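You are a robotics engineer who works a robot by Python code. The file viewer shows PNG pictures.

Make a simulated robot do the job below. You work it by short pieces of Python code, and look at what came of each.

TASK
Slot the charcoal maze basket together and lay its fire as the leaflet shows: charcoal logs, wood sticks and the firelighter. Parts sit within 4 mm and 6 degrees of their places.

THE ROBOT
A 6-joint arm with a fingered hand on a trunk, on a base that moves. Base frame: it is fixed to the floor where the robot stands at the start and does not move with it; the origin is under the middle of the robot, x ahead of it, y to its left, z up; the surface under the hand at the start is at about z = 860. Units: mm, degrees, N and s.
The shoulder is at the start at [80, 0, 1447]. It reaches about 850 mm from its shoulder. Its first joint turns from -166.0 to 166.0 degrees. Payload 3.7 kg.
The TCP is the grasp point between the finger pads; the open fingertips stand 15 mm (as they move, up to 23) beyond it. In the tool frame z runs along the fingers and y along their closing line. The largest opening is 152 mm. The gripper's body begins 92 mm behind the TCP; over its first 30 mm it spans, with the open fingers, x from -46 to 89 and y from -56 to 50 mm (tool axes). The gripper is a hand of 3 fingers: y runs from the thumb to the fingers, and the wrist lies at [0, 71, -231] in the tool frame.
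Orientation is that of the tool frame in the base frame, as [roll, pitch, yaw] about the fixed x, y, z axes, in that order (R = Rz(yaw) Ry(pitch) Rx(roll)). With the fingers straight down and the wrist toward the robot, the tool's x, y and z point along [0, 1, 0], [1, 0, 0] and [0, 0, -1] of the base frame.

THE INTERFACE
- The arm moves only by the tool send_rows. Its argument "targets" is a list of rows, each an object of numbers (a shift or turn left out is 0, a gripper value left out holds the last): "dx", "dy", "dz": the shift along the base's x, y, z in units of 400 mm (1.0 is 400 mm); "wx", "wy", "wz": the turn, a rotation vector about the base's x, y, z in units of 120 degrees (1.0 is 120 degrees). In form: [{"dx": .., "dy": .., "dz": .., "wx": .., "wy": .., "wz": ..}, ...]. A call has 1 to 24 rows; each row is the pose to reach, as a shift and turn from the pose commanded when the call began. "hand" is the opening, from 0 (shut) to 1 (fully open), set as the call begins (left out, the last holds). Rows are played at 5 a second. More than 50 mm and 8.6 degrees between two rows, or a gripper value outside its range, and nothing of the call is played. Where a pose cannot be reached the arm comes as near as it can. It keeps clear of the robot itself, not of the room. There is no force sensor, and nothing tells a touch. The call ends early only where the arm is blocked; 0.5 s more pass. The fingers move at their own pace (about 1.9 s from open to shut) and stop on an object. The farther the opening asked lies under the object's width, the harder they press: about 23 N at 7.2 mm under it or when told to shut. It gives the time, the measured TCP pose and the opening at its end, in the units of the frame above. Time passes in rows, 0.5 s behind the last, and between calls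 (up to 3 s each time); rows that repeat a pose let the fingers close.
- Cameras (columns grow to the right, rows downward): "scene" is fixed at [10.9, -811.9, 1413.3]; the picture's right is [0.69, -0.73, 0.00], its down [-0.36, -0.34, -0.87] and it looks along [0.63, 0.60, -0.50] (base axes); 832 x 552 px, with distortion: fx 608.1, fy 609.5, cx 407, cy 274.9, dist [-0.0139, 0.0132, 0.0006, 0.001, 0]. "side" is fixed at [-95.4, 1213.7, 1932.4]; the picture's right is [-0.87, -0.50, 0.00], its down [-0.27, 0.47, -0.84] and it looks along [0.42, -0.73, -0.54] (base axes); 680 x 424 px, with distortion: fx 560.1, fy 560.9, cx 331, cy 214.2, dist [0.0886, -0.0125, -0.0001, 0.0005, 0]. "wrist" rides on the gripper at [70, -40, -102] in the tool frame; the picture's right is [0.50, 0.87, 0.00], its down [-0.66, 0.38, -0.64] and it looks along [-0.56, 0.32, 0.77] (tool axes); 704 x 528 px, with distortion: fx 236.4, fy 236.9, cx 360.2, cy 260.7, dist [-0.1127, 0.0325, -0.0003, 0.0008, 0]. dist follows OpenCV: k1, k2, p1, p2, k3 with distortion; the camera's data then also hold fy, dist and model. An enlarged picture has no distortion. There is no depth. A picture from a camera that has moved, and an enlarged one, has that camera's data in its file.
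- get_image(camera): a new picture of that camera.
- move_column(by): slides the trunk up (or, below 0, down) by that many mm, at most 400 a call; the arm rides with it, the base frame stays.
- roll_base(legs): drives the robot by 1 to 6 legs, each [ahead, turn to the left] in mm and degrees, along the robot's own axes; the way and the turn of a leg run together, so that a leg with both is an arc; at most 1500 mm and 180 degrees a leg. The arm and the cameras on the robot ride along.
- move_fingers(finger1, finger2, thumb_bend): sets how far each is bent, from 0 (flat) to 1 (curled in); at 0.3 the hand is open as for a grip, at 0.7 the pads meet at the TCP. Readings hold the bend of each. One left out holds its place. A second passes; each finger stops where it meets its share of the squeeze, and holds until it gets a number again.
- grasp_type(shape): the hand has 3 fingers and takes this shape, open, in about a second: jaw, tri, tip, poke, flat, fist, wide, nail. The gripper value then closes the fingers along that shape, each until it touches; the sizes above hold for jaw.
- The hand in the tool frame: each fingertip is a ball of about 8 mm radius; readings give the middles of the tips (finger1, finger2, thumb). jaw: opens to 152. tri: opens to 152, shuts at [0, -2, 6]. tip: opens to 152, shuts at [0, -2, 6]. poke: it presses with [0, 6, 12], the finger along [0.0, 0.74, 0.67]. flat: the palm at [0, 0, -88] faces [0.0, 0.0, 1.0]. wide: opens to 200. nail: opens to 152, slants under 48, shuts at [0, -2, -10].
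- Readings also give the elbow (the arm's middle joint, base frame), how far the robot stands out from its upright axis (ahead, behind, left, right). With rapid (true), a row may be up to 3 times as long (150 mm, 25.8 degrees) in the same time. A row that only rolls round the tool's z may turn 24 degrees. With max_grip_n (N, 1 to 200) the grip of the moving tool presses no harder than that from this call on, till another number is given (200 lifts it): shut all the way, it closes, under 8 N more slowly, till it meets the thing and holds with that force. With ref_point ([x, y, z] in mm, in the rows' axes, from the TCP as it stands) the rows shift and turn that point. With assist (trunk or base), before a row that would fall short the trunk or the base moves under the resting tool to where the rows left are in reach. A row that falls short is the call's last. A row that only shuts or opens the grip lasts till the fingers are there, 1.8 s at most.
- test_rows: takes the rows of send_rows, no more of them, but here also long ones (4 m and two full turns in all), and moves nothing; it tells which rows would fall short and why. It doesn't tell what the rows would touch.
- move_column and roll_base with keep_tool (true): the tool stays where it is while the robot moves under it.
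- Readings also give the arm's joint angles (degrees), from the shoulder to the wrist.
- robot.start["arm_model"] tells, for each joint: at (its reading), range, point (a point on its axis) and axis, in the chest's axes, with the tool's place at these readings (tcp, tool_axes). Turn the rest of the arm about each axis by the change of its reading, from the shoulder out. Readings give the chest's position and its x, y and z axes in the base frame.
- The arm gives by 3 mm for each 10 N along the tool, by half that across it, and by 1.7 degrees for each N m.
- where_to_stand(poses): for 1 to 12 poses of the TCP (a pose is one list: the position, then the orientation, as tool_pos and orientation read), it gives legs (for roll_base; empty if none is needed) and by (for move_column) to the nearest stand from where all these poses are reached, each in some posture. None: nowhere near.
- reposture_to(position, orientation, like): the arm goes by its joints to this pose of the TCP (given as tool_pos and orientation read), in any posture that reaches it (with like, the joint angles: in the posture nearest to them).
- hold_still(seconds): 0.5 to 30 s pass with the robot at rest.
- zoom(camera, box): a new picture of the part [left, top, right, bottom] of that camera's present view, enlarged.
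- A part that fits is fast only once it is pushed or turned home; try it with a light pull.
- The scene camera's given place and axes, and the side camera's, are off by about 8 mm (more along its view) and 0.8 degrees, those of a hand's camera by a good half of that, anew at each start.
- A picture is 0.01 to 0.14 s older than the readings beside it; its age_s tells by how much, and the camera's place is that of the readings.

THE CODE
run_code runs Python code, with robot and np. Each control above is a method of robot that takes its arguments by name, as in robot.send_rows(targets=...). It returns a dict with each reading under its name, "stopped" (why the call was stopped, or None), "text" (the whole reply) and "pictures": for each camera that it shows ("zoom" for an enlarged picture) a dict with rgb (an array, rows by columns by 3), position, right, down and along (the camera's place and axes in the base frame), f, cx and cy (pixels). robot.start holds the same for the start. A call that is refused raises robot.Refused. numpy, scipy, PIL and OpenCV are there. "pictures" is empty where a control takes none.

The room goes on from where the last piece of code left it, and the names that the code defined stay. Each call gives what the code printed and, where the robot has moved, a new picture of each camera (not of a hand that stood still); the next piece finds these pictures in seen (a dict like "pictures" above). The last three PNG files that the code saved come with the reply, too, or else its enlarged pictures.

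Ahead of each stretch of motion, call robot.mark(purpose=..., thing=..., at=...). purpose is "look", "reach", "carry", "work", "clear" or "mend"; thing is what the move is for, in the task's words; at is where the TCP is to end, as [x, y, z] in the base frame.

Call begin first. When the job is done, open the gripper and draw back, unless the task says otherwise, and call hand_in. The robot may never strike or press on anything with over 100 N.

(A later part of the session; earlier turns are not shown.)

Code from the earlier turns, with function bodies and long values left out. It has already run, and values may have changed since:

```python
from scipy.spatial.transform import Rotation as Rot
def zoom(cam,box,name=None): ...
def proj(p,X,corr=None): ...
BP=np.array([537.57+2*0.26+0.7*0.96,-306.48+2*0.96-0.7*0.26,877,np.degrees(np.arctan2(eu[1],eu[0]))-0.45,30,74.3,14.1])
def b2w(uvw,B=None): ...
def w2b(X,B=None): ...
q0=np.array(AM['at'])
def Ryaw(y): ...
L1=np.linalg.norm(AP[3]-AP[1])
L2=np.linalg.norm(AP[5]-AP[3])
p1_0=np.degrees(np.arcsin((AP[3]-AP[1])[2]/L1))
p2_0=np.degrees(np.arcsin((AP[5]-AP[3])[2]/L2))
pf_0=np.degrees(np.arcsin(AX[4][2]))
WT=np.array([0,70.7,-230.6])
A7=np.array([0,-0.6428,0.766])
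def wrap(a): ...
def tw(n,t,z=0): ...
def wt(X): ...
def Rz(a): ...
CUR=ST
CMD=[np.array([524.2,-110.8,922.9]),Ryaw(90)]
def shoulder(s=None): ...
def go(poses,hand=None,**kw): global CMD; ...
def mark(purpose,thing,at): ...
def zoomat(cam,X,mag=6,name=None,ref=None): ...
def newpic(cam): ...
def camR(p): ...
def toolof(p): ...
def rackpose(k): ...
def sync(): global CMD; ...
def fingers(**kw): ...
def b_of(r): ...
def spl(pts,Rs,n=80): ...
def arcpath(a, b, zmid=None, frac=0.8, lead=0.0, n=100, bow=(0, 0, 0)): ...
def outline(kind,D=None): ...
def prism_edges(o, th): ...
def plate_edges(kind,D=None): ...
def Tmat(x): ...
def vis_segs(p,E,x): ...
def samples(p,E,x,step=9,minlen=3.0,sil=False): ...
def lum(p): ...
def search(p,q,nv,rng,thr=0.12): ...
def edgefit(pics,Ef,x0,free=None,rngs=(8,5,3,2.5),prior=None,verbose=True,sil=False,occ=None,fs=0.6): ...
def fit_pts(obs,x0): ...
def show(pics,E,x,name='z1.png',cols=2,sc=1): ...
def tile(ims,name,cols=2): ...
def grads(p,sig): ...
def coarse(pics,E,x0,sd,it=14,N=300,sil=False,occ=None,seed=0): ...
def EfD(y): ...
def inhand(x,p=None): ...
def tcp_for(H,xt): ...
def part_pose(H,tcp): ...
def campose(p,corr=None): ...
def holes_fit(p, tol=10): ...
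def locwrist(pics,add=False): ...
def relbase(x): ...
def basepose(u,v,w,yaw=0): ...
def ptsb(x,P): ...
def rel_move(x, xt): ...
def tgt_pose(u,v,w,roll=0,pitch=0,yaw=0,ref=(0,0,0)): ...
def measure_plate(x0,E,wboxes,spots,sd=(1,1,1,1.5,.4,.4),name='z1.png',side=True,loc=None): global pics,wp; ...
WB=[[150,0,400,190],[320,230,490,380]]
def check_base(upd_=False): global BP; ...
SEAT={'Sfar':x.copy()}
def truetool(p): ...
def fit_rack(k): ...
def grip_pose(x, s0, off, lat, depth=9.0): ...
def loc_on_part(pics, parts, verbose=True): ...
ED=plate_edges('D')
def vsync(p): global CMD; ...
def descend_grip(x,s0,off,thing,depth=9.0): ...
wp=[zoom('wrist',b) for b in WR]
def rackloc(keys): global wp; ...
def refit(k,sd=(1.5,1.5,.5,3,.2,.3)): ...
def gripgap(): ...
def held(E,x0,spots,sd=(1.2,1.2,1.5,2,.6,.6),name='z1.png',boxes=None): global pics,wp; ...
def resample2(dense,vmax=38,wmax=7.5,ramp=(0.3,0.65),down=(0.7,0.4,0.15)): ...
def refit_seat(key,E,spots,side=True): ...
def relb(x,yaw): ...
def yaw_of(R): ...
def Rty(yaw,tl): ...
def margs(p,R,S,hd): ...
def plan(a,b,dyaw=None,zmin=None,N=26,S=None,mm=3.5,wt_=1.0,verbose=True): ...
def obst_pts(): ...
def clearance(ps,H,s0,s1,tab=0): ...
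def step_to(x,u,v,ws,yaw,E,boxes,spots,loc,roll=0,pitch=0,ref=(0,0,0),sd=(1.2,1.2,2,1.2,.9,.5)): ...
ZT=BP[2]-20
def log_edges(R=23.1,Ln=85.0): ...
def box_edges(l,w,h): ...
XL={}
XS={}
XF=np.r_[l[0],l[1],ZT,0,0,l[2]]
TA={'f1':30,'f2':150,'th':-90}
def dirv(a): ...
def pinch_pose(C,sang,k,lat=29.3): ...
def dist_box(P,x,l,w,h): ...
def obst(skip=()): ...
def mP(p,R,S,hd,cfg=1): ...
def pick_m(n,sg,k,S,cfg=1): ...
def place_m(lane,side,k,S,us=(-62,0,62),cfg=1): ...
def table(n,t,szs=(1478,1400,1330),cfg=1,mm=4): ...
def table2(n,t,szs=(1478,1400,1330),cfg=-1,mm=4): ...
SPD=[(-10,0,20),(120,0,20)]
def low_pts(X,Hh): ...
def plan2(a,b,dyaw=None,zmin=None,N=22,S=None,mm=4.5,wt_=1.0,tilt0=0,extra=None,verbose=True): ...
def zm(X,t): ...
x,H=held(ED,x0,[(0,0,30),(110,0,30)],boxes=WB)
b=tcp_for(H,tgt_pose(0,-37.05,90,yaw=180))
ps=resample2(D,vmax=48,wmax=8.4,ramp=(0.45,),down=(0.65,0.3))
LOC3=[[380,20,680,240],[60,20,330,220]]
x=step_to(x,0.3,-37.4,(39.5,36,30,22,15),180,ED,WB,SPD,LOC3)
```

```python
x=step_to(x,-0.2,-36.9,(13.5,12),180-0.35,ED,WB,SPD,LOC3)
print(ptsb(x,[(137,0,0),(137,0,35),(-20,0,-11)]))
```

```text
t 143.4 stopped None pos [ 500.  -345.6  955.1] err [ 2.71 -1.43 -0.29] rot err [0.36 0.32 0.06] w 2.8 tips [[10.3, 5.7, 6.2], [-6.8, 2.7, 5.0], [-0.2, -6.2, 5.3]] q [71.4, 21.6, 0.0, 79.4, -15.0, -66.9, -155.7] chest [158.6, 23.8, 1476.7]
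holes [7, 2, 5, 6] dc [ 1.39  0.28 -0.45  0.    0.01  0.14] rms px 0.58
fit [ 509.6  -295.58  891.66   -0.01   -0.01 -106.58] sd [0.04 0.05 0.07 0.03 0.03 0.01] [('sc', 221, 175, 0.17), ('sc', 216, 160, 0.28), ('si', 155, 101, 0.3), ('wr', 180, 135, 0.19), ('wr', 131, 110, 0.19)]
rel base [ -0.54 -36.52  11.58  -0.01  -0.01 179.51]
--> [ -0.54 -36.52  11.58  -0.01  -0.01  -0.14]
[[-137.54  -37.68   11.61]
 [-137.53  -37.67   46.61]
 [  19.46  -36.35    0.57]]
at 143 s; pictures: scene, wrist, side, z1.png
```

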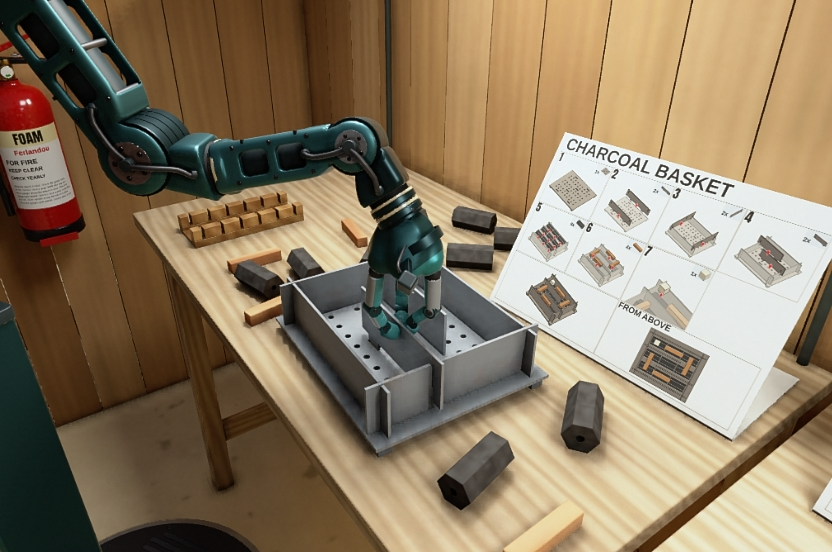

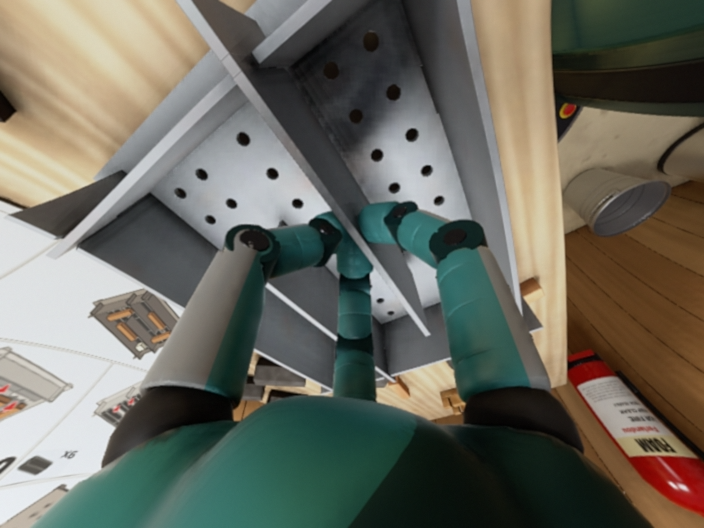

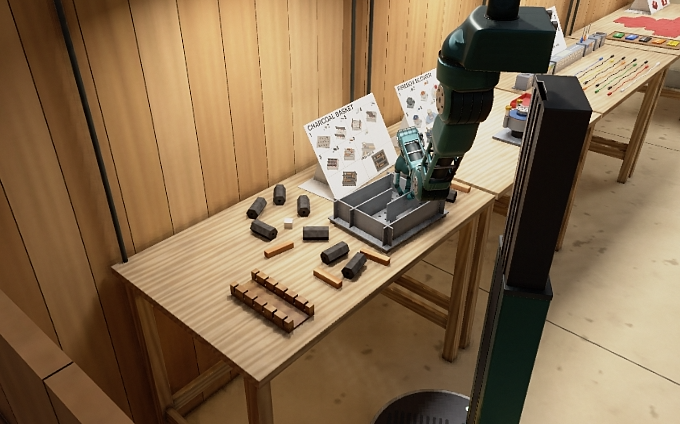

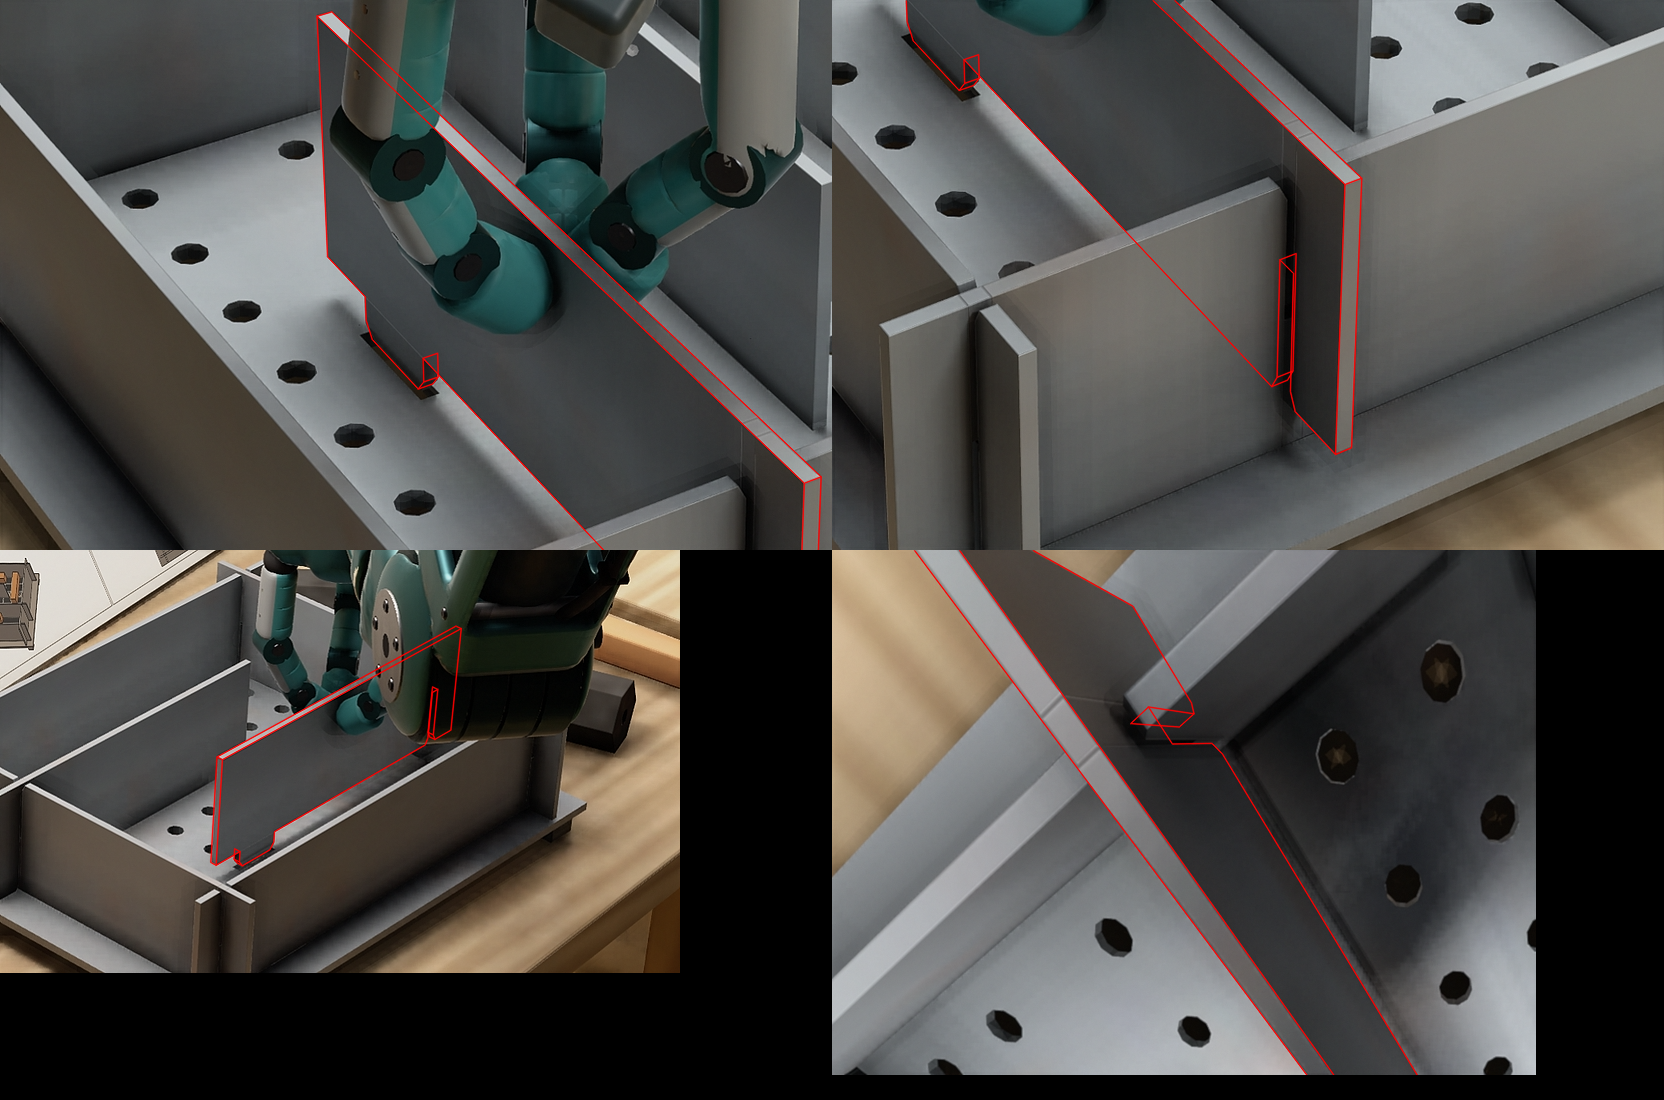

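```python
x=step_to(x,-0.1,-37.1,(11.4,9,5,1,-3),180-0.25,ED,WB,SPD,LOC3)
print(ptsb(x,[(137,0,0),(137,0,35),(-20,0,-11)])); check_base()
```

```text
t 144.7 stopped None pos [ 499.9 -346.6  943.6] err [ 2.87 -2.95  2.81] rot err [0.28 0.21 0.13] w 2.9 tips [[10.5, 5.8, 5.1], [-5.2, 3.2, 5.3], [-0.2, -6.2, 5.3]] q [71.4, 21.5, 0.0, 77.1, -15.0, -64.3, -155.6] chest [158.3, 24.1, 1476.8]
holes [6, 2, 3, 6] dc [ 0.78 -0.39 -1.05  0.08  0.04  0.18] rms px 0.56
fit [ 508.71 -295.08  879.91    0.08   -0.05 -106.12] sd [0.04 0.06 0.08 0.03 0.04 0.02] [('sc', 222, 173, 0.22), ('sc', 216, 147, 0.28), ('si', 155, 99, 0.35), ('wr', 180, 137, 0.26), ('wr', 131, 109, 0.26)]
rel base [ -0.31 -37.51  -0.18   0.08  -0.05 179.97]
--> [ -0.31 -37.51  -0.18   0.08  -0.05   0.22]
[[-137.31  -37.59   -0.05]
 [-137.28  -37.64   34.95]
 [  19.68  -37.48  -11.2 ]]
base moved [0.05 0.05 0.  ] n 7 rms 0.03
at 145 s; pictures: scene, wrist, side, z1.png
```

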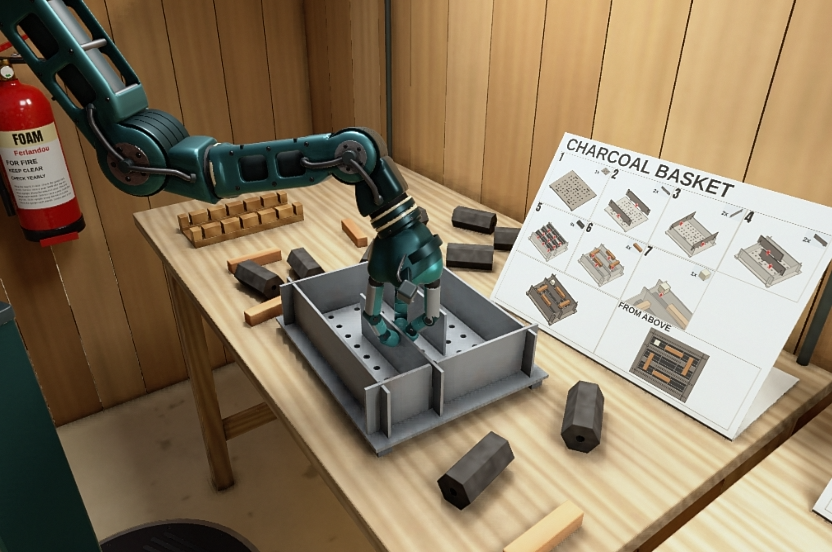

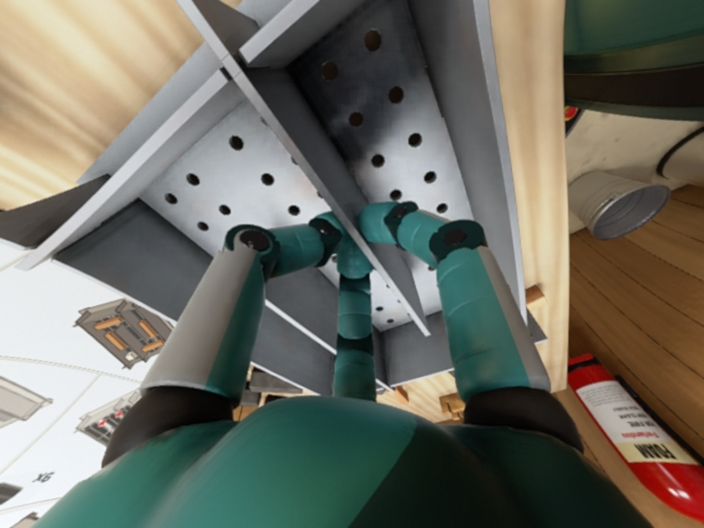

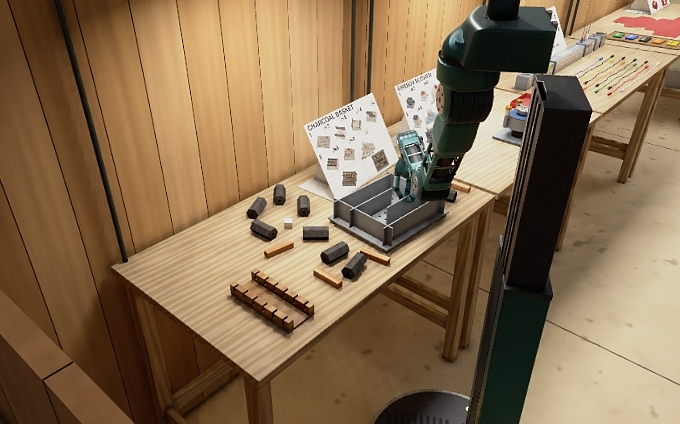

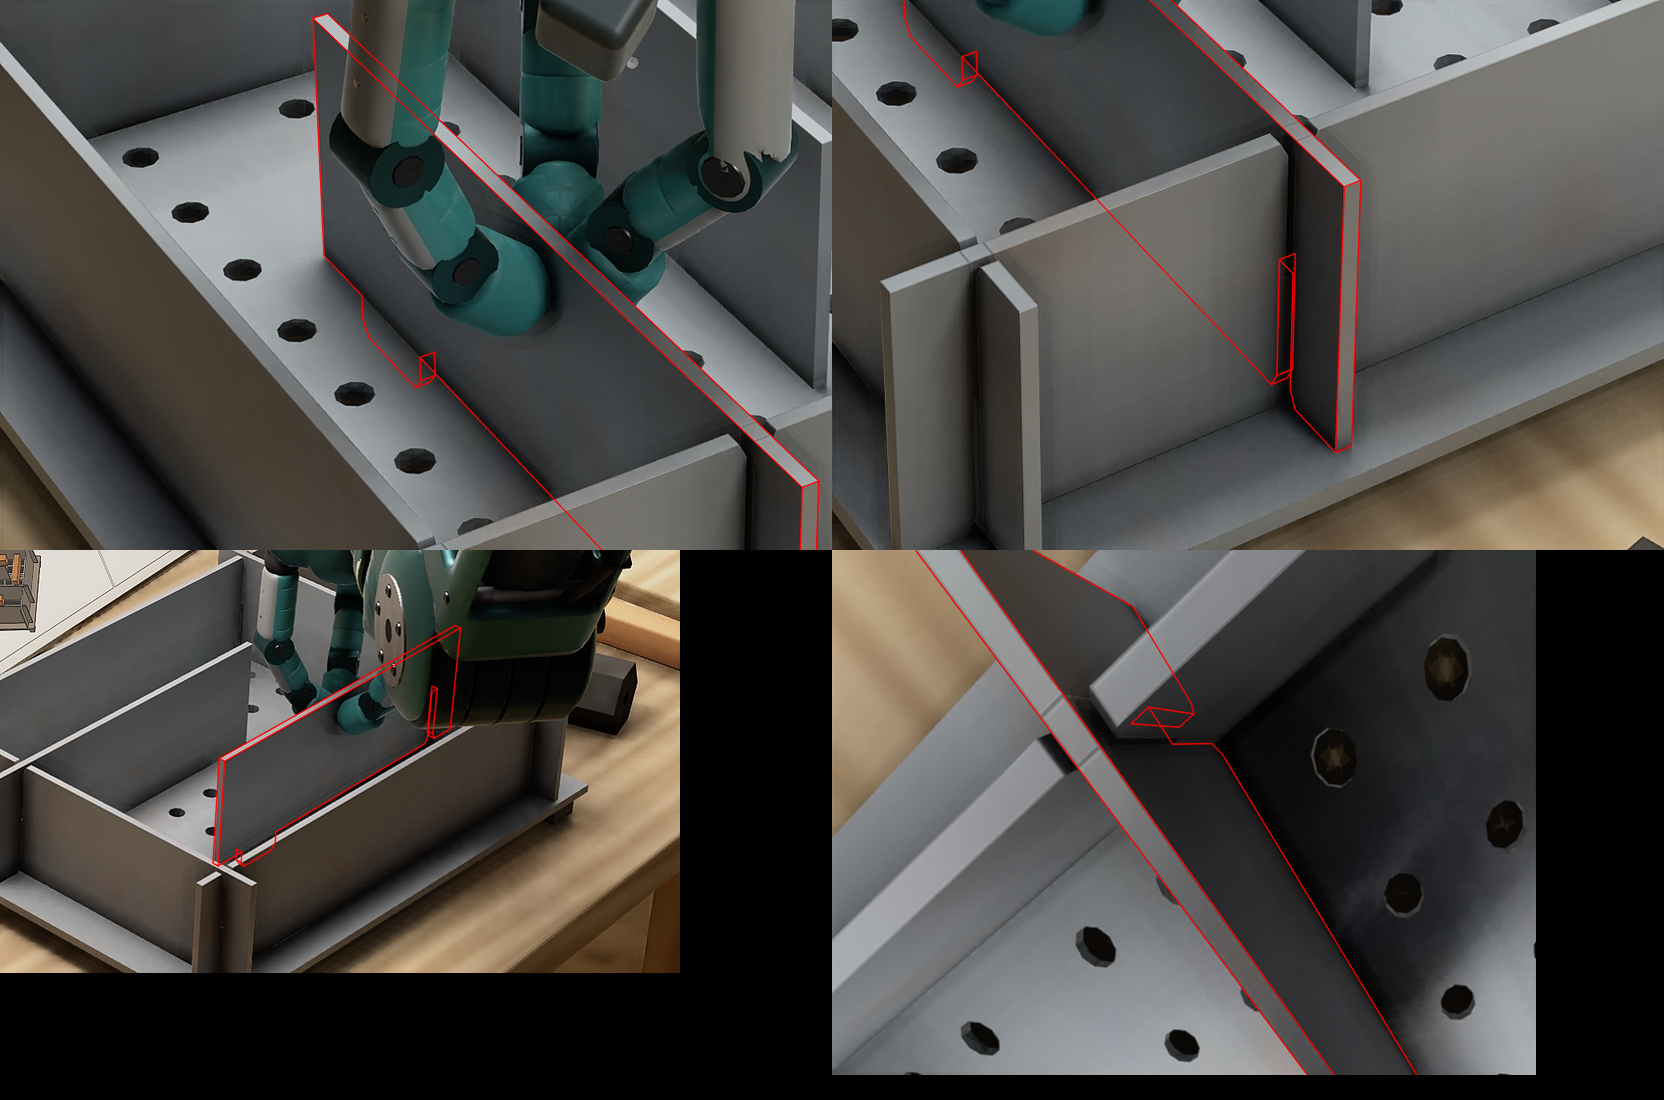

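```python
SEAT['D180']=x.copy(); vsync(wp[0])
def vmarg(P,R,S):
    # vectorised margins (no j1); returns margin, sign of j7
    W=P+R@WT; d=W-S; r=np.hypot(d[...,0],d[...,1]); D=np.hypot(r,d[...,2]); t=np.arctan2(d[...,1],d[...,0])
    reach=L1+L2-D; D=np.minimum(D,L1+L2-1e-3)
    el=np.degrees(np.arctan2(d[...,2],r)); a=np.degrees(np.arccos((L1*L1+D*D-L2*L2)/(2*L1*D))); b=np.degrees(np.arccos((L2*L2+D*D-L1*L1)/(2*L2*D)))
    p1=el-a;p2=el+b; j2=q0[1]+p1-p1_0; j4=q0[3]+(p2-p1)-(p2_0-p1_0); pf=np.radians(p2+pf_0-p2_0)
    f=np.stack([np.cos(pf)*np.cos(t),np.cos(pf)*np.sin(t),np.sin(pf)],-1)
    a7=np.broadcast_to(R@A7,f.shape); n=np.cross(a7,f); nn=np.linalg.norm(n,axis=-1); j6=-np.degrees(np.arctan2(nn,(a7*f).sum(-1))); n=n/nn[...,None]
    xx=np.broadcast_to(-R[...,:,0],f.shape); j7=np.degrees(np.arctan2((np.cross(n,xx)*a7).sum(-1),(n*xx).sum(-1)))
    return np.minimum.reduce([j6+115,172-abs(j7),reach/2,147-j4,j2+30]),np.sign(j7)
def pp(C,sang,k,tau=0,pit=0,lat=29.3):
    # pinch pose: C = middle between the two pinching balls, third finger toward sang; tau lifts the third; pit lifts the finger at sang+90
    Q=Rot.from_rotvec(np.radians(pit)*dirv(sang)).as_matrix()@Rot.from_rotvec(np.radians(tau)*dirv(sang-90)).as_matrix()
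    return (np.asarray(C,float)+Q@(lat*dirv(sang)+[0,0,6]),Q@Ryaw(sang+TA[k]))
ns=np.arange(-240,81,20); ts=np.arange(-200,221,20); zs=np.array([1477,1437,1397])
SG=np.array([[[tw(n,t,z) for z in zs] for t in ts] for n in ns])
def mg(poses,cfg):
    m=99
    for p,R in poses:
        a,s=vmarg(p,R,SG); m=np.minimum(m,np.where(s==cfg,a,-50))
    return m
TAUS=(-10,-5,0,5,10,15,20)
PK={};PL={}
for cfg in (-1,1):
  for k in TA:
    for tau in TAUS:
        for n in XL:
            for sg in (90,-90):
                PK[cfg,k,tau,n,sg]=mg([pp(XL[n][:3]+[0,0,32+z],XL[n][5]+sg,k,tau) for z in (0,55)],cfg)
        for lane in (-1,0,1):
            for side in (-1,1):
                for u in (-64,0,64):
                    PL[cfg,k,tau,lane,side,u]=mg([pp(b2w([u,74.08*lane,32+z]),BP[3]-90*side,k,tau) for z in (0,80)],cfg)
print(margs(*pp(XL['I'][:3]+[0,0,32],180,'f1',0),tw(-180,100,1477),0)[0], vmarg(*pp(XL['I'][:3]+[0,0,32],180,'f1',0),tw(-180,100,1477)))
print({n:[round(wrap(XL[n][5]+sg+12)) for sg in (90,-90)] for n in XL})
def best(n,lane,u,sides,cfgs=(-1,),ks=('f1','f2'),taus=TAUS):
    keys=[(cfg,k,tau,sg,side) for cfg in cfgs for k in ks for tau in taus for sg in (90,-90) for side in sides]
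    M=np.array([np.minimum(PK[cfg,k,tau,n,sg],PL[cfg,k,tau,lane,side,u])-0.05*abs(tau) for cfg,k,tau,sg,side in keys]); return M.max(0),M.argmax(0),keys
for lane,sides in ((1,(-1,1)),(0,(-1,1)),(-1,(-1,))):
    for n in XL:
        o=[]
        for u in (-64,0,64):
            M,I,keys=best(n,lane,u,sides); i=np.unravel_index(M.argmax(),M.shape); o.append((round(M.max(),1),int(ns[i[0]]),int(ts[i[1]]),int(zs[i[2]]),keys[I[i]][1:],int((M.max(2)>4).sum())))
        print(lane,n,o[1],[ (a[0],a[-1]) for a in o])
```

```text
[ 36.13  58.55  97.25  38.08 159.18  17.  ] (np.float64(17.002623784778294), np.float64(-1.0))
{'A': [-77, 103], 'B': [-55, 125], 'C': [-47, 133], 'D': [93, -87], 'E': [-155, 25], 'F': [-135, 45], 'G': [-134, 46], 'H': [-6, 174], 'I': [-168, 12]}
1 A (np.float64(27.2), -100, 0, 1477, ('f1', -10, -90, -1), 265) [(np.float64(24.8), 260), (np.float64(27.2), 265), (np.float64(27.2), 267)]
1 B (np.float64(24.5), -100, -160, 1477, ('f1', -10, -90, -1), 182) [(np.float64(25.0), 177), (np.float64(24.5), 182), (np.float64(21.3), 185)]
1 C (np.float64(14.9), -140, 200, 1477, ('f1', -10, -90, -1), 70) [(np.float64(12.3), 83), (np.float64(14.9), 70), (np.float64(17.7), 80)]
1 D (np.float64(22.6), 20, 200, 1477, ('f2', 5, 90, 1), 145) [(np.float64(26.4), 173), (np.float64(22.6), 145), (np.float64(19.2), 117)]
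1 E (np.float64(21.1), 80, 220, 1437, ('f2', 20, -90, 1), 117) [(np.float64(26.4), 111), (np.float64(21.1), 117), (np.float64(17.8), 131)]
1 F (np.float64(18.1), 80, 80, 1477, ('f2', 20, -90, 1), 112) [(np.float64(21.4), 119), (np.float64(18.1), 112), (np.float64(15.0), 91)]
1 G (np.float64(28.8), 40, 220, 1477, ('f2', 20, -90, 1), 250) [(np.float64(33.1), 254), (np.float64(28.8), 250), (np.float64(23.2), 232)]
1 H (np.float64(26.6), -180, 120, 1477, ('f1', -10, -90, -1), 213) [(np.float64(23.3), 190), (np.float64(26.6), 213), (np.float64(29.0), 220)]
1 I (np.float64(25.9), -240, 0, 1477, ('f1', -10, 90, -1), 192) [(np.float64(23.6), 173), (np.float64(25.9), 192), (np.float64(25.9), 194)]
0 A (np.float64(23.2), -140, 20, 1437, ('f1', -10, -90, -1), 236) [(np.float64(22.8), 238), (np.float64(23.2), 236), (np.float64(21.6), 227)]
0 B (np.float64(18.3), -120, -180, 1477, ('f1', -10, -90, -1), 153) [(np.float64(19.1), 157), (np.float64(18.3), 153), (np.float64(16.0), 132)]
0 C (np.float64(12.7), -160, 160, 1477, ('f1', -10, -90, -1), 59) [(np.float64(11.1), 78), (np.float64(12.7), 59), (np.float64(14.6), 67)]
0 D (np.float64(24.1), 80, 140, 1477, ('f2', 20, 90, 1), 146) [(np.float64(27.0), 173), (np.float64(24.1), 146), (np.float64(21.2), 115)]
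0 E (np.float64(20.8), 80, 220, 1437, ('f2', 20, -90, 1), 63) [(np.float64(26.4), 61), (np.float64(20.8), 63), (np.float64(17.8), 62)]
0 F (np.float64(17.8), 80, 180, 1437, ('f2', 20, -90, 1), 62) [(np.float64(21.1), 76), (np.float64(17.8), 62), (np.float64(15.1), 46)]
0 G (np.float64(28.7), 80, 220, 1477, ('f2', 20, -90, 1), 230) [(np.float64(34.5), 247), (np.float64(28.7), 230), (np.float64(24.7), 199)]
0 H (np.float64(27.6), -240, 100, 1477, ('f1', -10, -90, -1), 194) [(np.float64(24.8), 174), (np.float64(27.6), 194), (np.float64(31.0), 211)]
0 I (np.float64(26.2), -240, 100, 1477, ('f1', 0, 90, -1), 188) [(np.float64(26.0), 184), (np.float64(26.2), 188), (np.float64(26.7), 193)]
-1 A (np.float64(17.8), -180, -60, 1477, ('f1', -5, -90, -1), 149) [(np.float64(18.9), 123), (np.float64(17.8), 149), (np.float64(17.8), 157)]
-1 B (np.float64(11.4), -140, -200, 1477, ('f1', -10, -90, -1), 67) [(np.float64(11.4), 88), (np.float64(11.4), 67), (np.float64(9.4), 36)]
-1 C (np.float64(9.5), -220, 160, 1397, ('f1', -10, -90, -1), 35) [(np.float64(7.1), 16), (np.float64(9.5), 35), (np.float64(12.3), 51)]
-1 D (np.float64(-1.8), 20, -140, 1477, ('f1', 20, -90, -1), 0) [(np.float64(-1.8), 0), (np.float64(-1.8), 0), (np.float64(-5.3), 0)]
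-1 E (np.float64(0.1), -40, 0, 1437, ('f1', -10, 90, -1), 0) [(np.float64(-2.1), 0), (np.float64(0.1), 0), (np.float64(1.0), 0)]
-1 F (np.float64(0.8), -20, 0, 1437, ('f1', 0, 90, -1), 0) [(np.float64(-0.0), 0), (np.float64(0.8), 0), (np.float64(-0.2), 0)]
-1 G (np.float64(10.8), -80, -40, 1477, ('f1', 5, 90, -1), 82) [(np.float64(12.0), 68), (np.float64(10.8), 82), (np.float64(9.2), 57)]
-1 H (np.float64(25.3), -240, 60, 1477, ('f1', -10, -90, -1), 140) [(np.float64(22.0), 114), (np.float64(25.3), 140), (np.float64(29.0), 158)]
-1 I (np.float64(26.2), -240, 40, 1477, ('f1', -5, 90, -1), 143) [(np.float64(24.5), 117), (np.float64(26.2), 143), (np.float64(26.5), 162)]
at 145 s; pictures: none, as the robot has not moved
```

```python
import itertools
names=list(XL); slots=[(l,u) for l in (1,0,-1) for u in (-64,64,0)]
def okside(lane,u,side,tau):
    if lane==1: return True
    if lane==0: return side==-1 or tau>=(20 if u else 5)
    return side==-1 or tau>=(20 if u else 5)
def build(ks=('f1','f2'),taus=TAUS,cfgs=(-1,)):
    BM={}
    for n in names:
        for lane,u in slots:
            keys=[(cfg,k,tau,sg,side) for cfg in cfgs for k in ks for tau in taus for sg in (90,-90) for side in (-1,1) if okside(lane,u,side,tau)]
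            M=np.array([np.minimum(PK[cfg,k,tau,n,sg],PL[cfg,k,tau,lane,side,u])-0.05*abs(tau) for cfg,k,tau,sg,side in keys]); BM[n,lane,u]=(M.max(0),M.argmax(0),keys)
    return BM
from scipy.optimize import linear_sum_assignment as lsa
def assign(C):
    # max-min assignment of columns (slots) to rows (logs)
    W=np.exp(-np.clip(C,-20,30)/1.5); r,c=lsa(W); return C[r,c].min(),dict(zip(c,r))
BM=build()
res=[]
for i,n_ in enumerate(ns):
    for j,t_ in enumerate(ts):
        C=np.array([[BM[n,l,u][0][i,j].max() for l,u in slots] for n in names]); res.append((round(assign(C)[0],1),int(n_),int(t_)))
print('single',sorted(res)[::-1][:5])
for first in ('BCDEFG','ACDEFG','CDEFGH','CDEFGI'):
    rest=[n for n in names if n not in first]; r1=[];r2=[]
    for i,n_ in enumerate(ns):
        for j,t_ in enumerate(ts):
            for iz,z_ in enumerate(zs):
                C=np.array([[BM[n,l,u][0][i,j,iz] for l,u in slots[:6]] for n in first]); r1.append((round(assign(C)[0],1),int(n_),int(t_),int(z_)))
                C=np.array([[BM[n,l,u][0][i,j,iz] for l,u in slots[6:]] for n in rest]); r2.append((round(assign(C)[0],1),int(n_),int(t_),int(z_)))
    print(first,sorted(r1)[::-1][:6],rest,sorted(r2)[::-1][:4])
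```

```text
single [(np.float64(-0.5), -60, -20), (np.float64(-1.2), -60, 0), (np.float64(-1.8), 0, 120), (np.float64(-2.3), -60, -40), (np.float64(-2.5), -40, 0)]
BCDEFG [(np.float64(6.3), 80, 0, 1477), (np.float64(5.1), 80, -20, 1477), (np.float64(4.9), 40, 20, 1477), (np.float64(4.5), 60, 20, 1477), (np.float64(4.4), 80, 20, 1477), (np.float64(4.4), 80, -40, 1477)] ['A', 'H', 'I'] [(np.float64(13.8), -220, -100, 1477), (np.float64(12.9), -200, -60, 1477), (np.float64(12.8), -240, -120, 1477), (np.float64(12.7), -220, -120, 1477)]
ACDEFG [(np.float64(6.3), 80, 0, 1477), (np.float64(5.1), 80, -20, 1477), (np.float64(5.1), 60, 20, 1477), (np.float64(4.9), 40, 20, 1477), (np.float64(4.4), 80, 20, 1477), (np.float64(4.4), 80, -40, 1477)] ['B', 'H', 'I'] [(np.float64(5.5), -160, -180, 1477), (np.float64(4.9), -160, -200, 1477), (np.float64(3.8), -140, -120, 1477), (np.float64(3.7), -140, -180, 1477)]
CDEFGH [(np.float64(0.1), 80, -80, 1477), (np.float64(-0.2), 80, -60, 1477), (np.float64(-0.4), 60, 160, 1477), (np.float64(-0.7), 60, 180, 1477), (np.float64(-0.8), 40, 200, 1437), (np.float64(-0.9), 40, 180, 1437)] ['A', 'B', 'I'] [(np.float64(4.6), -160, -180, 1477), (np.float64(4.3), -140, -120, 1477), (np.float64(4.3), -140, -140, 1477), (np.float64(3.9), -120, -80, 1477)]
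CDEFGI [(np.float64(0.9), 80, -80, 1477), (np.float64(-0.6), 60, -80, 1477), (np.float64(-1.0), 40, 200, 1437), (np.float64(-1.7), 80, -100, 1477), (np.float64(-2.0), 80, -60, 1477), (np.float64(-2.5), 60, -120, 1477)] ['A', 'B', 'H'] [(np.float64(4.6), -160, -180, 1477), (np.float64(3.8), -140, -120, 1477), (np.float64(3.7), -140, -180, 1477), (np.float64(3.5), -140, -140, 1477)]
at 145 s; pictures: none, as the robot has not moved
```

```python
SS={'Lf':(0,74.08,0,(-90,90)),'Ln':(0,-74.08,0,(-90,90)),'Cp':(95,-37,90,(0,)),'Cm':(-95,37,90,(180,))}
TS=(-5,0,5,10,15,20); SK={};SP={};FK={};FP={}
for cfg in (-1,1):
  for k in TA:
    for tau in TS:
        for n in XS:
            for sg in (90,-90): SK[cfg,k,tau,n,sg]=mg([pp(XS[n][:3]+[0,0,14+z],XS[n][5]+sg,k,tau,lat=33.5) for z in (0,60)],cfg)
        for s,(u,v,_,sides) in SS.items():
            for sd_ in sides: SP[cfg,k,tau,s,sd_]=mg([pp(b2w([u,v,54+z]),BP[3]+sd_,k,tau,lat=33.5) for z in (0,42)],cfg)
        for sg in (0,90,180,270): FK[cfg,k,tau,sg]=mg([pp(XF[:3]+[0,0,22+z],XF[5]+sg,k,tau,lat=12.7) for z in (0,60)],cfg)
        for sd_ in (-90,90): FP[cfg,k,tau,sd_]=mg([pp(b2w([100,74,62+z]),BP[3]+sd_,k,tau,lat=12.7) for z in (0,42)],cfg)
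def buildS(ks,cfgs):
    B={}
    for n in XS:
        for s in SS:
            keys=[(cfg,k,tau,sg,sd_) for cfg in cfgs for k in ks for tau in TS for sg in (90,-90) for sd_ in SS[s][3]]
            M=np.array([np.minimum(SK[cfg,k,tau,n,sg],SP[cfg,k,tau,s,sd_])-0.05*abs(tau) for cfg,k,tau,sg,sd_ in keys]); B[n,s]=(M.max(0),M.argmax(0),keys)
    keys=[(cfg,k,tau,sg,sd_) for cfg in cfgs for k in ks for tau in TS for sg in (0,90,180,270) for sd_ in (-90,90)]
    M=np.array([np.minimum(FK[cfg,k,tau,sg],FP[cfg,k,tau,sd_])-0.05*abs(tau) for cfg,k,tau,sg,sd_ in keys]); B['F']=(M.max(0),M.argmax(0),keys)
    return B
for ks,cfgs in ((('f1','f2'),(-1,)),(('f1','f2','th'),(-1,)),(('f1','f2','th'),(-1,1))):
    BS=buildS(ks,cfgs); BM=build(ks,cfgs=cfgs); r=[];r1=[];r3=[]
    for i,n_ in enumerate(ns):
        for j,t_ in enumerate(ts):
            C=np.array([[BS[n,s][0][i,j].max() for s in SS] for n in XS]); ms=assign(C)[0]; mf=BS['F'][0][i,j].max()
            C=np.array([[BM[n,l,u][0][i,j].max() for l,u in slots[6:]] for n in 'AHI']); ml=assign(C)[0]
            r.append((round(float(min(ms,mf,ml)),1),int(n_),int(t_),int(ml),int(ms),int(mf))); r3.append((round(float(min(ms,mf)),1),int(n_),int(t_)))
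            C=np.array([[BM[n,l,u][0][i,j,0] for l,u in slots[:6]] for n in 'BCDEFG']); r1.append((round(float(assign(C)[0]),1),int(n_),int(t_)))
    print(ks,cfgs,'\n S2',sorted(r)[::-1][:6],'\n S3',sorted(r3)[::-1][:5],'\n S1',sorted(r1)[::-1][:8])
```

```text
('f1', 'f2') (-1,) 
 S2 [(-7.4, -100, 20, 4, -7, 22), (-7.9, -120, 0, 9, -7, 19), (-8.3, -140, -20, 9, -8, 14), (-8.3, -160, -20, 11, -8, 11), (-8.3, -160, -40, 9, -8, 9), (-9.0, -100, 0, 6, -8, 20)] 
 S3 [(-7.4, -100, 20), (-7.9, -120, 0), (-8.3, -140, -20), (-8.3, -160, -20), (-8.3, -160, -40)] 
 S1 [(6.3, 80, 0), (5.1, 80, -20), (4.9, 40, 20), (4.5, 60, 20), (4.4, 80, 20), (4.4, 80, -40), (4.4, 60, -40), (4.4, 40, -80)]
('f1', 'f2', 'th') (-1,) 
 S2 [(9.4, -120, 0, 9, 9, 19), (8.6, -140, 0, 11, 8, 15), (8.5, -140, -20, 9, 8, 14), (7.2, -120, -20, 7, 7, 17), (6.2, -140, -60, 6, 6, 11), (6.0, -100, 0, 6, 7, 20)] 
 S3 [(13.5, -100, -80), (13.1, -80, -60), (12.1, -100, -100), (11.9, -60, -80), (11.8, -80, -80)] 
 S1 [(6.3, 80, 0), (5.1, 80, -20), (4.9, 40, 20), (4.5, 60, 20), (4.4, 80, 20), (4.4, 80, -40), (4.4, 60, -40), (4.4, 40, -80)]
('f1', 'f2', 'th') (-1, 1) 
 S2 [(10.8, -160, -20, 11, 10, 11), (10.7, -140, -40, 10, 15, 13), (9.7, -160, -40, 12, 11, 9), (9.4, -120, 0, 9, 9, 19), (9.4, -140, -20, 9, 14, 14), (8.8, -140, -60, 8, 14, 11)] 
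 S3 [(14.5, -140, -20), (14.2, -100, -40), (13.7, -100, -60), (13.7, -120, -40), (13.5, -100, -80)] 
 S1 [(6.3, 80, 0), (6.2, 80, 40), (5.1, 80, 60), (5.1, 80, -20), (4.9, 40, 20), (4.6, 80, 20), (4.5, 60, 20), (4.4, 80, -40)]
at 145 s; pictures: none, as the robot has not moved
```

```python
def build2(order,ks=('f1','f2'),pen=0.1):
    BM={}
    def ok(lane,u,side,tau):
        nb=lane+side
        if abs(nb)>1 or order.index(nb)>order.index(lane): return True
        return tau>=(20 if u else 5)
    for n in names:
        for lane,u in slots:
            keys=[(-1,k,tau,sg,side) for k in ks for tau in TAUS for sg in (90,-90) for side in (-1,1) if ok(lane,u,side,tau)]
            M=np.array([np.minimum(np.minimum(PK[cfg,k,tau,n,sg],PL[cfg,k,tau,lane,side,u]),12)-pen*abs(tau) for cfg,k,tau,sg,side in keys]); BM[n,lane,u]=(M.max(0),M.argmax(0),keys)
    return BM
for order in ((1,0,-1),(0,1,-1)):
    BM=build2(order,ks=('f1','f2','th'))
    for first,sl_ in (('BCDEFG',slots[:6]),('CDEFG',slots[:5]),('CDEFG',slots[:2]+slots[3:6])):
        r=[]
        for i,n_ in enumerate(ns):
            for j,t_ in enumerate(ts):
                for iz in range(2):
                    C=np.array([[BM[n,l,u][0][i,j,iz] for l,u in sl_] for n in first]); m,a=assign(C)
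                    r.append((round(float(m),1),int(n_),int(t_),int(zs[iz]),[(sl_[c],first[r_],BM[first[r_],sl_[c][0],sl_[c][1]][2][BM[first[r_],sl_[c][0],sl_[c][1]][1][i,j,iz]][1:],int(C[r_,c])) for c,r_ in sorted(a.items())]))
        r.sort(key=lambda a:-a[0]); print(order,first,[a[:4] for a in r[:7]]); print('    ',r[0][4])
```

```text
(1, 0, -1) BCDEFG [(5.3, 80, 0, 1477), (4.1, 40, 20, 1477), (4.1, 60, 0, 1477), (4.1, 80, -20, 1477), (4.0, 60, -20, 1477), (4.0, 60, 20, 1477), (3.9, 40, -80, 1477)]
     [((1, -64), 'C', ('f2', 0, -90, 1), 6), ((1, 64), 'B', ('f1', 10, -90, -1), 11), ((1, 0), 'E', ('f1', 5, 90, -1), 11), ((0, -64), 'G', ('f2', 20, -90, 1), 10), ((0, 64), 'F', ('f1', 20, 90, -1), 5), ((0, 0), 'D', ('f2', 10, 90, 1), 9)]
(1, 0, -1) CDEFG [(5.3, 80, 0, 1477), (4.1, 40, 20, 1477), (4.1, 60, 0, 1477), (4.1, 80, -20, 1477), (4.0, 60, -20, 1477), (3.9, 40, -80, 1477), (3.9, 80, 20, 1477)]
     [((1, -64), 'C', ('f2', 0, -90, 1), 6), ((1, 64), 'E', ('f1', 10, 90, -1), 10), ((1, 0), 'G', ('f2', 20, -90, 1), 10), ((0, -64), 'D', ('f2', 20, 90, 1), 10), ((0, 64), 'F', ('f1', 20, 90, -1), 5)]
(1, 0, -1) CDEFG [(5.3, 80, 0, 1477), (4.1, 40, 20, 1477), (4.1, 60, 0, 1477), (4.1, 80, -20, 1477), (4.0, 60, -20, 1477), (3.9, 80, 20, 1477), (3.8, 40, 0, 1477)]
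     [((1, -64), 'C', ('f2', 0, -90, 1), 6), ((1, 64), 'E', ('f1', 10, 90, -1), 10), ((0, -64), 'G', ('f2', 20, -90, 1), 10), ((0, 64), 'F', ('f1', 20, 90, -1), 5), ((0, 0), 'D', ('f2', 10, 90, 1), 9)]
(0, 1, -1) BCDEFG [(4.3, 80, 0, 1477), (4.2, 80, 20, 1477), (4.0, 60, 20, 1477), (3.9, 40, 20, 1477), (3.7, 60, -20, 1477), (3.6, 80, -20, 1477), (3.5, 40, -20, 1477)]
     [((1, -64), 'C', ('f2', 0, -90, 1), 6), ((1, 64), 'B', ('f2', 20, 90, 1), 4), ((1, 0), 'E', ('f1', 5, 90, -1), 11), ((0, -64), 'G', ('f2', 5, -90, 1), 11), ((0, 64), 'F', ('f1', 20, 90, -1), 5), ((0, 0), 'D', ('f2', 10, 90, 1), 9)]
(0, 1, -1) CDEFG [(5.4, 60, 20, 1477), (4.3, 80, 0, 1477), (4.2, 80, 20, 1477), (3.9, 40, 20, 1477), (3.7, 60, -20, 1477), (3.6, 80, -20, 1477), (3.0, 60, 0, 1477)]
     [((1, -64), 'D', ('f2', 10, 90, 1), 11), ((1, 64), 'G', ('f2', 20, -90, 1), 5), ((1, 0), 'E', ('f1', 5, 90, -1), 10), ((0, -64), 'C', ('f2', -10, -90, 1), 5), ((0, 64), 'F', ('f2', 15, -90, 1), 6)]
(0, 1, -1) CDEFG [(4.3, 80, 0, 1477), (4.2, 80, 20, 1477), (4.0, 60, 20, 1477), (3.9, 40, 20, 1477), (3.6, 80, -20, 1477), (3.5, 40, -20, 1477), (3.3, 60, -20, 1477)]
     [((1, -64), 'C', ('f2', 0, -90, 1), 6), ((1, 64), 'E', ('f2', 20, -90, 1), 4), ((0, -64), 'G', ('f2', 5, -90, 1), 11), ((0, 64), 'F', ('f1', 20, 90, -1), 5), ((0, 0), 'D', ('f2', 10, 90, 1), 9)]
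at 145 s; pictures: none, as the robot has not moved
```

```python
S_=shoulder()[0]; print(wt(S_))
def m1(poses,S,cfg=-1):
    m=99
    for p,R in poses:
        a,s=vmarg(p,R,S); m=min(m,float(a) if s==cfg else -50)
    return m
for n in 'CHI':
    for lane in (1,0,-1):
        o=[]
        for u in (-64,64):
            c=[(round(min(m1([pp(XL[n][:3]+[0,0,32+z],XL[n][5]+sg,k,tau) for z in (0,55)],S_),m1([pp(b2w([u,74.08*lane,32+z]),BP[3]-90*side,k,tau) for z in (0,80)],S_)),1),k,tau,sg,side) for k in TA for tau in TAUS for sg in (90,-90) for side in (-1,1)]
            o.append(sorted(c)[::-1][:3])
        print(n,lane,o)
# raw margins per option
def opts(n,lane,u,okf,ks=('f1','f2','th'),pen=0.15,cap=14):
    keys=[(-1,k,tau,sg,side) for k in ks for tau in TAUS for sg in (90,-90) for side in (-1,1) if okf(side,tau)]
    M=np.array([np.minimum(np.minimum(PK[cfg,k,tau,n,sg],PL[cfg,k,tau,lane,side,u]),cap)-pen*abs(tau) for cfg,k,tau,sg,side in keys]); return M.max(0),M.argmax(0),keys
def search_seq(pre,seq,logs,top=4):
    filled=set(pre); O={}
    for lane,u in seq:
        def okf(side,tau):
            nb=lane+side; need=[(nb,u)]+([(nb,0)] if u else [])
            if not any(q in filled for q in need): return True
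            return tau>=(20 if u else 5)
        for n in logs: O[n,lane,u]=opts(n,lane,u,okf)
        filled.add((lane,u))
    r=[]
    for i,n_ in enumerate(ns):
        for j,t_ in enumerate(ts):
            C=np.array([[O[n,l,u][0][i,j,0] for l,u in seq] for n in logs]); m,a=assign(C)
            r.append((round(float(m),1),int(n_),int(t_),[(seq[c],logs[r_],O[(logs[r_],)+seq[c]][2][O[(logs[r_],)+seq[c]][1][i,j,0]][1:],int(C[r_,c])) for c,r_ in sorted(a.items())]))
    r.sort(key=lambda a:-a[0]); print(pre,[a[:3] for a in r[:top]]); print('    ',r[0][3]); return r
r=search_seq([(1,64)],[(1,-64),(1,0),(0,64),(0,-64),(0,0)],'BDEFG')
r=search_seq([(0,64)],[(1,-64),(1,64),(1,0),(0,-64),(0,0)],'BDEFG')
r=search_seq([(0,64)],[(0,-64),(1,-64),(1,64),(1,0),(0,0)],'BDEFG')
r=search_seq([(0,64)],[(1,-64),(1,64),(1,0),(0,-64)],'DEFG')
r=search_seq([(0,64)],[(0,-64),(1,-64),(1,64),(1,0)],'DEFG')
```

```text
[-174.     96.68]
C 1 [[(6.2, 'f1', -10, -90, -1), (4.5, 'f1', -5, -90, -1), (1.6, 'f1', 0, -90, -1)], [(6.2, 'f1', -10, -90, -1), (4.5, 'f1', -5, -90, -1), (1.6, 'f1', 0, -90, -1)]]
C 0 [[(6.2, 'f1', -10, -90, -1), (4.5, 'f1', -5, -90, -1), (1.6, 'f1', 0, -90, -1)], [(6.2, 'f1', -10, -90, -1), (4.5, 'f1', -5, -90, -1), (1.6, 'f1', 0, -90, -1)]]
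C -1 [[(5.5, 'f1', -10, -90, -1), (4.5, 'f1', -5, -90, -1), (1.6, 'f1', 0, -90, -1)], [(6.2, 'f1', -10, -90, -1), (4.5, 'f1', -5, -90, -1), (1.6, 'f1', 0, -90, -1)]]
H 1 [[(21.9, 'f1', -10, -90, -1), (17.8, 'f1', -5, -90, -1), (12.7, 'f1', 0, -90, -1)], [(25.5, 'f1', -10, -90, -1), (21.6, 'f1', -5, -90, -1), (17.9, 'f1', 0, -90, -1)]]
H 0 [[(14.3, 'f1', -10, -90, -1), (14.2, 'f1', -5, -90, -1), (14.0, 'f1', 0, -90, -1)], [(25.5, 'f1', -10, -90, -1), (21.6, 'f1', -5, -90, -1), (17.9, 'f1', 0, -90, -1)]]
H -1 [[(6.2, 'f1', 0, -90, -1), (6.0, 'f1', 5, -90, -1), (6.0, 'f1', -5, -90, -1)], [(22.3, 'f1', -10, -90, -1), (21.6, 'f1', -5, -90, -1), (17.9, 'f1', 0, -90, -1)]]
I 1 [[(12.8, 'f1', -5, 90, -1), (12.7, 'f1', 0, 90, -1), (9.5, 'f1', -10, 90, -1)], [(19.6, 'f1', 5, 90, -1), (16.2, 'f1', 10, 90, -1), (16.2, 'f1', 0, 90, -1)]]
I 0 [[(14.0, 'f1', 0, 90, -1), (13.7, 'f1', 5, 90, -1), (13.4, 'f1', 10, 90, -1)], [(19.6, 'f1', 5, 90, -1), (16.2, 'f1', 10, 90, -1), (16.2, 'f1', 0, 90, -1)]]
I -1 [[(6.2, 'f1', 0, 90, -1), (6.0, 'f1', 5, 90, -1), (6.0, 'f1', -5, 90, -1)], [(19.6, 'f1', 5, 90, -1), (16.2, 'f1', 10, 90, -1), (16.2, 'f1', 0, 90, -1)]]
[(1, 64)] [(6.9, 20, -40), (6.4, 40, -40), (5.8, 20, -60), (5.6, 20, 0)]
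     [((1, -64), 'E', ('f1', -10, 90, -1), 8), ((1, 0), 'F', ('f1', -5, 90, -1), 9), ((0, 64), 'G', ('f1', 10, 90, -1), 6), ((0, -64), 'D', ('f2', 20, 90, 1), 11), ((0, 0), 'B', ('f1', 10, -90, -1), 9)]
[(0, 64)] [(5.7, 80, 20), (4.9, 60, 60), (4.5, 80, 0), (4.4, 80, 40)]
     [((1, -64), 'D', ('f2', 10, 90, 1), 11), ((1, 64), 'E', ('f2', 20, -90, 1), 5), ((1, 0), 'B', ('f1', 0, -90, -1), 7), ((0, -64), 'F', ('f2', 20, -90, 1), 11), ((0, 0), 'G', ('f2', 10, -90, 1), 10)]
[(0, 64)] [(5.7, 80, 20), (4.9, 60, 60), (4.5, 80, 0), (4.4, 80, 40)]
     [((0, -64), 'D', ('f2', 5, 90, 1), 13), ((1, -64), 'F', ('f2', 15, -90, 1), 11), ((1, 64), 'E', ('f2', 20, -90, 1), 5), ((1, 0), 'B', ('f1', 0, -90, -1), 7), ((0, 0), 'G', ('f2', 10, -90, 1), 10)]
[(0, 64)] [(11.0, 80, 80), (11.0, 80, 100), (11.0, 80, 120), (10.8, 80, 140)]
     [((1, -64), 'D', ('f2', 0, 90, 1), 14), ((1, 64), 'E', ('f2', 20, -90, 1), 11), ((1, 0), 'G', ('f2', 15, -90, 1), 11), ((0, -64), 'F', ('f2', 20, -90, 1), 11)]
[(0, 64)] [(11.0, 80, 80), (11.0, 80, 100), (11.0, 80, 120), (10.8, 80, 140)]
     [((0, -64), 'D', ('f2', 0, 90, 1), 14), ((1, -64), 'G', ('f2', 0, -90, 1), 14), ((1, 64), 'E', ('f2', 20, -90, 1), 11), ((1, 0), 'F', ('f2', 15, -90, 1), 11)]
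at 145 s; pictures: none, as the robot has not moved
```

```python
EL=log_edges(23.1,86.0)
FA={'f1':30,'f2':150,'th':-90}; FN={'f1':'finger1','f2':'finger2','th':'thumb_bend'}
def finger_pts(r,az):
    s=np.clip(1-(r-12)/55,-0.5,1); d=np.array([np.cos(np.radians(az)),np.sin(np.radians(az)),0]); a1=np.radians(46*s); a2=np.radians(25*s-3*(1-s))
    B=(r+1.7)*d+[0,0,6]; Dp=B+23.3*(np.sin(a1)*d-[0,0,np.cos(a1)]); Pp=Dp+36*(np.sin(a2)*d-[0,0,np.cos(a2)]); M=38*d+[0,0,-90]
    return np.array([B,(B+Dp)/2,Dp,Dp*.67+Pp*.33,Dp*.33+Pp*.67,Pp,(Pp+M)/2]),np.array([8,9,10,10,10,11,12.])
def hand_pts(rs):
    P=[];Rr=[]
    for k in FA: p,r=finger_pts(rs[k],FA[k]); P.append(p); Rr.append(r)
    P.append(np.array([[70,-40,-102.],[0,0,-110]])); Rr.append(np.array([24,48.])); return np.concatenate(P),np.concatenate(Rr)
def dist_hex(P,x):
    R,t=Tmat(x); Q=(P-t)@R; y=abs(Q[...,1]); z=abs(Q[...,2]-20); d=np.maximum(np.maximum(z,0.5*z+0.866*y)-20,0)
    return np.hypot(d,np.maximum(0,abs(Q[...,0])-43))
PLD={'S':(0,314),'E':(0,262),'D':(50.75,212.5)}
def dists(P,skip=()):
    o={}
    for k,xx in SEAT.items():
        c,l=PLD[k[0]]; R,t=Tmat(xx); o[k]=dist_box(P,np.r_[t+R@[c,0,0],xx[3:]],l,4,70)
    for n in XL:
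        if n not in skip: o[n]=dist_hex(P,XL[n])
    for n in XS:
        if n not in skip: o[n]=dist_box(P,XS[n],100,22,22)
    if 'FL' not in skip: o['FL']=dist_box(P,XF,28,28,28)
    o['base']=dist_box(P,basepose(0,0,-20),330,268,20); o['table']=P[...,2]-ZT; o['rack']=dist_box(P,np.r_[tw(180,390,ZT),0,0,78],110,270,36)
    Q=(P-b2w([-153,236,-20]))@Rz(BP[3]+7.7); o['leaf']=np.hypot(np.maximum(0,abs(Q[...,0])-215),np.maximum(0,-Q[...,1]*np.cos(np.radians(25))+Q[...,2]*np.sin(np.radians(25))))
    return o
def part_pts(kind):
    if kind=='L': return np.array([(s,23.1*np.cos(a),20+23.1*np.sin(a)) for s in np.linspace(-43,43,7) for a in np.radians(np.arange(0,360,30))])*[1,1,1]
    h,l=(22,50) if kind=='S' else (28,14)
    return np.array([(s,y,z) for s in np.linspace(-l,l,9) for y in (-h/2,0,h/2) for z in (0,h)])
def pathclear(ps,rs,H=None,kind='L',skip=()):
    P,Rr=hand_pts(rs)
    if H is not None:
        Q=part_pts(kind)
        if kind=='L': Q=Q.copy(); Q[:,2]=np.clip(Q[:,2],0,40)
        P=np.r_[P,Q@H[0].T+H[1]]; Rr=np.r_[Rr,np.zeros(len(Q))]
    out=[]
    for p,R in ps:
        o=dists(P@R.T+p,skip); k=min(o,key=lambda k:(o[k]-Rr).min()); out.append('%s%d'%(k[:2],np.floor((o[k]-Rr).min())))
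    return ' '.join(out)
def rs_of(k,r,r3): return {j:(r3 if j==k else r) for j in FA}
def setf(rs): fingers(**{FN[j]:float(b_of(r)) for j,r in rs.items()})
def cur_rs(): return {k:float(np.hypot(t[0],t[1])) for k,t in zip(('f1','f2','th'),CUR['fingertips'])}
def wzoom(pts,pad=14,ref=None,minw=118):
    ref=ref or newpic('wrist'); q=proj(ref,np.asarray(pts,float)); lo=q.min(0)-pad; hi=q.max(0)+pad; c=(lo+hi)/2
    w=min(700,max(hi[0]-lo[0],(hi[1]-lo[1])*4/3,minw)); h=w*0.75; x0=np.clip(c[0]-w/2,0,704-w); y0=np.clip(c[1]-h/2,0,528-h)
    return zoom('wrist',[x0,y0,x0+w,y0+h])
def wpts(x,kind='L'): R,t=Tmat(x); return part_pts(kind)@R.T+t
def mlist(ps): return [int(margs(p,R,*shoulder())[0].min()) for p,R in ps]
P=[zoomat('scene',XL['C'][:3]+[0,0,20]),zoomat('side',XL['C'][:3]+[0,0,20])]; show(P,EL,XL['C'],'z1.png')
c0,R=CMD[0].copy(),CMD[1].copy(); a0=(c0+[0,0,36],R)
k='f1'; tau=-7; g=pp(XL['C'][:3]+[0,0,32],XL['C'][5]-90,k,tau); hov=(g[0]+[0,0,28],g[1])
def zm0(X,t):
    u,v,w=w2b(X[:3]); return 930+50*np.clip((290-u)/45,0,1)
D=plan2(a0,hov,zmin=zm0,N=14); ps=resample2(D); print(len(ps),[int(p[0][2]) for p in ps],mlist(ps+[g])); print(pathclear(ps+[g],rs_of(k,64.5,64.5)))
```

```text
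plan dyaw -44 max tilt 7.0 min margin 9.3 len 387 nfev 10 cost 5.4
14 [980, 983, 988, 992, 996, 999, 1000, 998, 994, 982, 961, 940, 927, 922] [16, 21, 28, 31, 26, 22, 18, 14, 11, 9, 10, 13, 15, 13, 5]
le-48 le-48 le-48 le-33 le-24 le5 le37 D036 D031 D029 D040 C31 C20 C16 C6
at 145 s; pictures: z1.png
```

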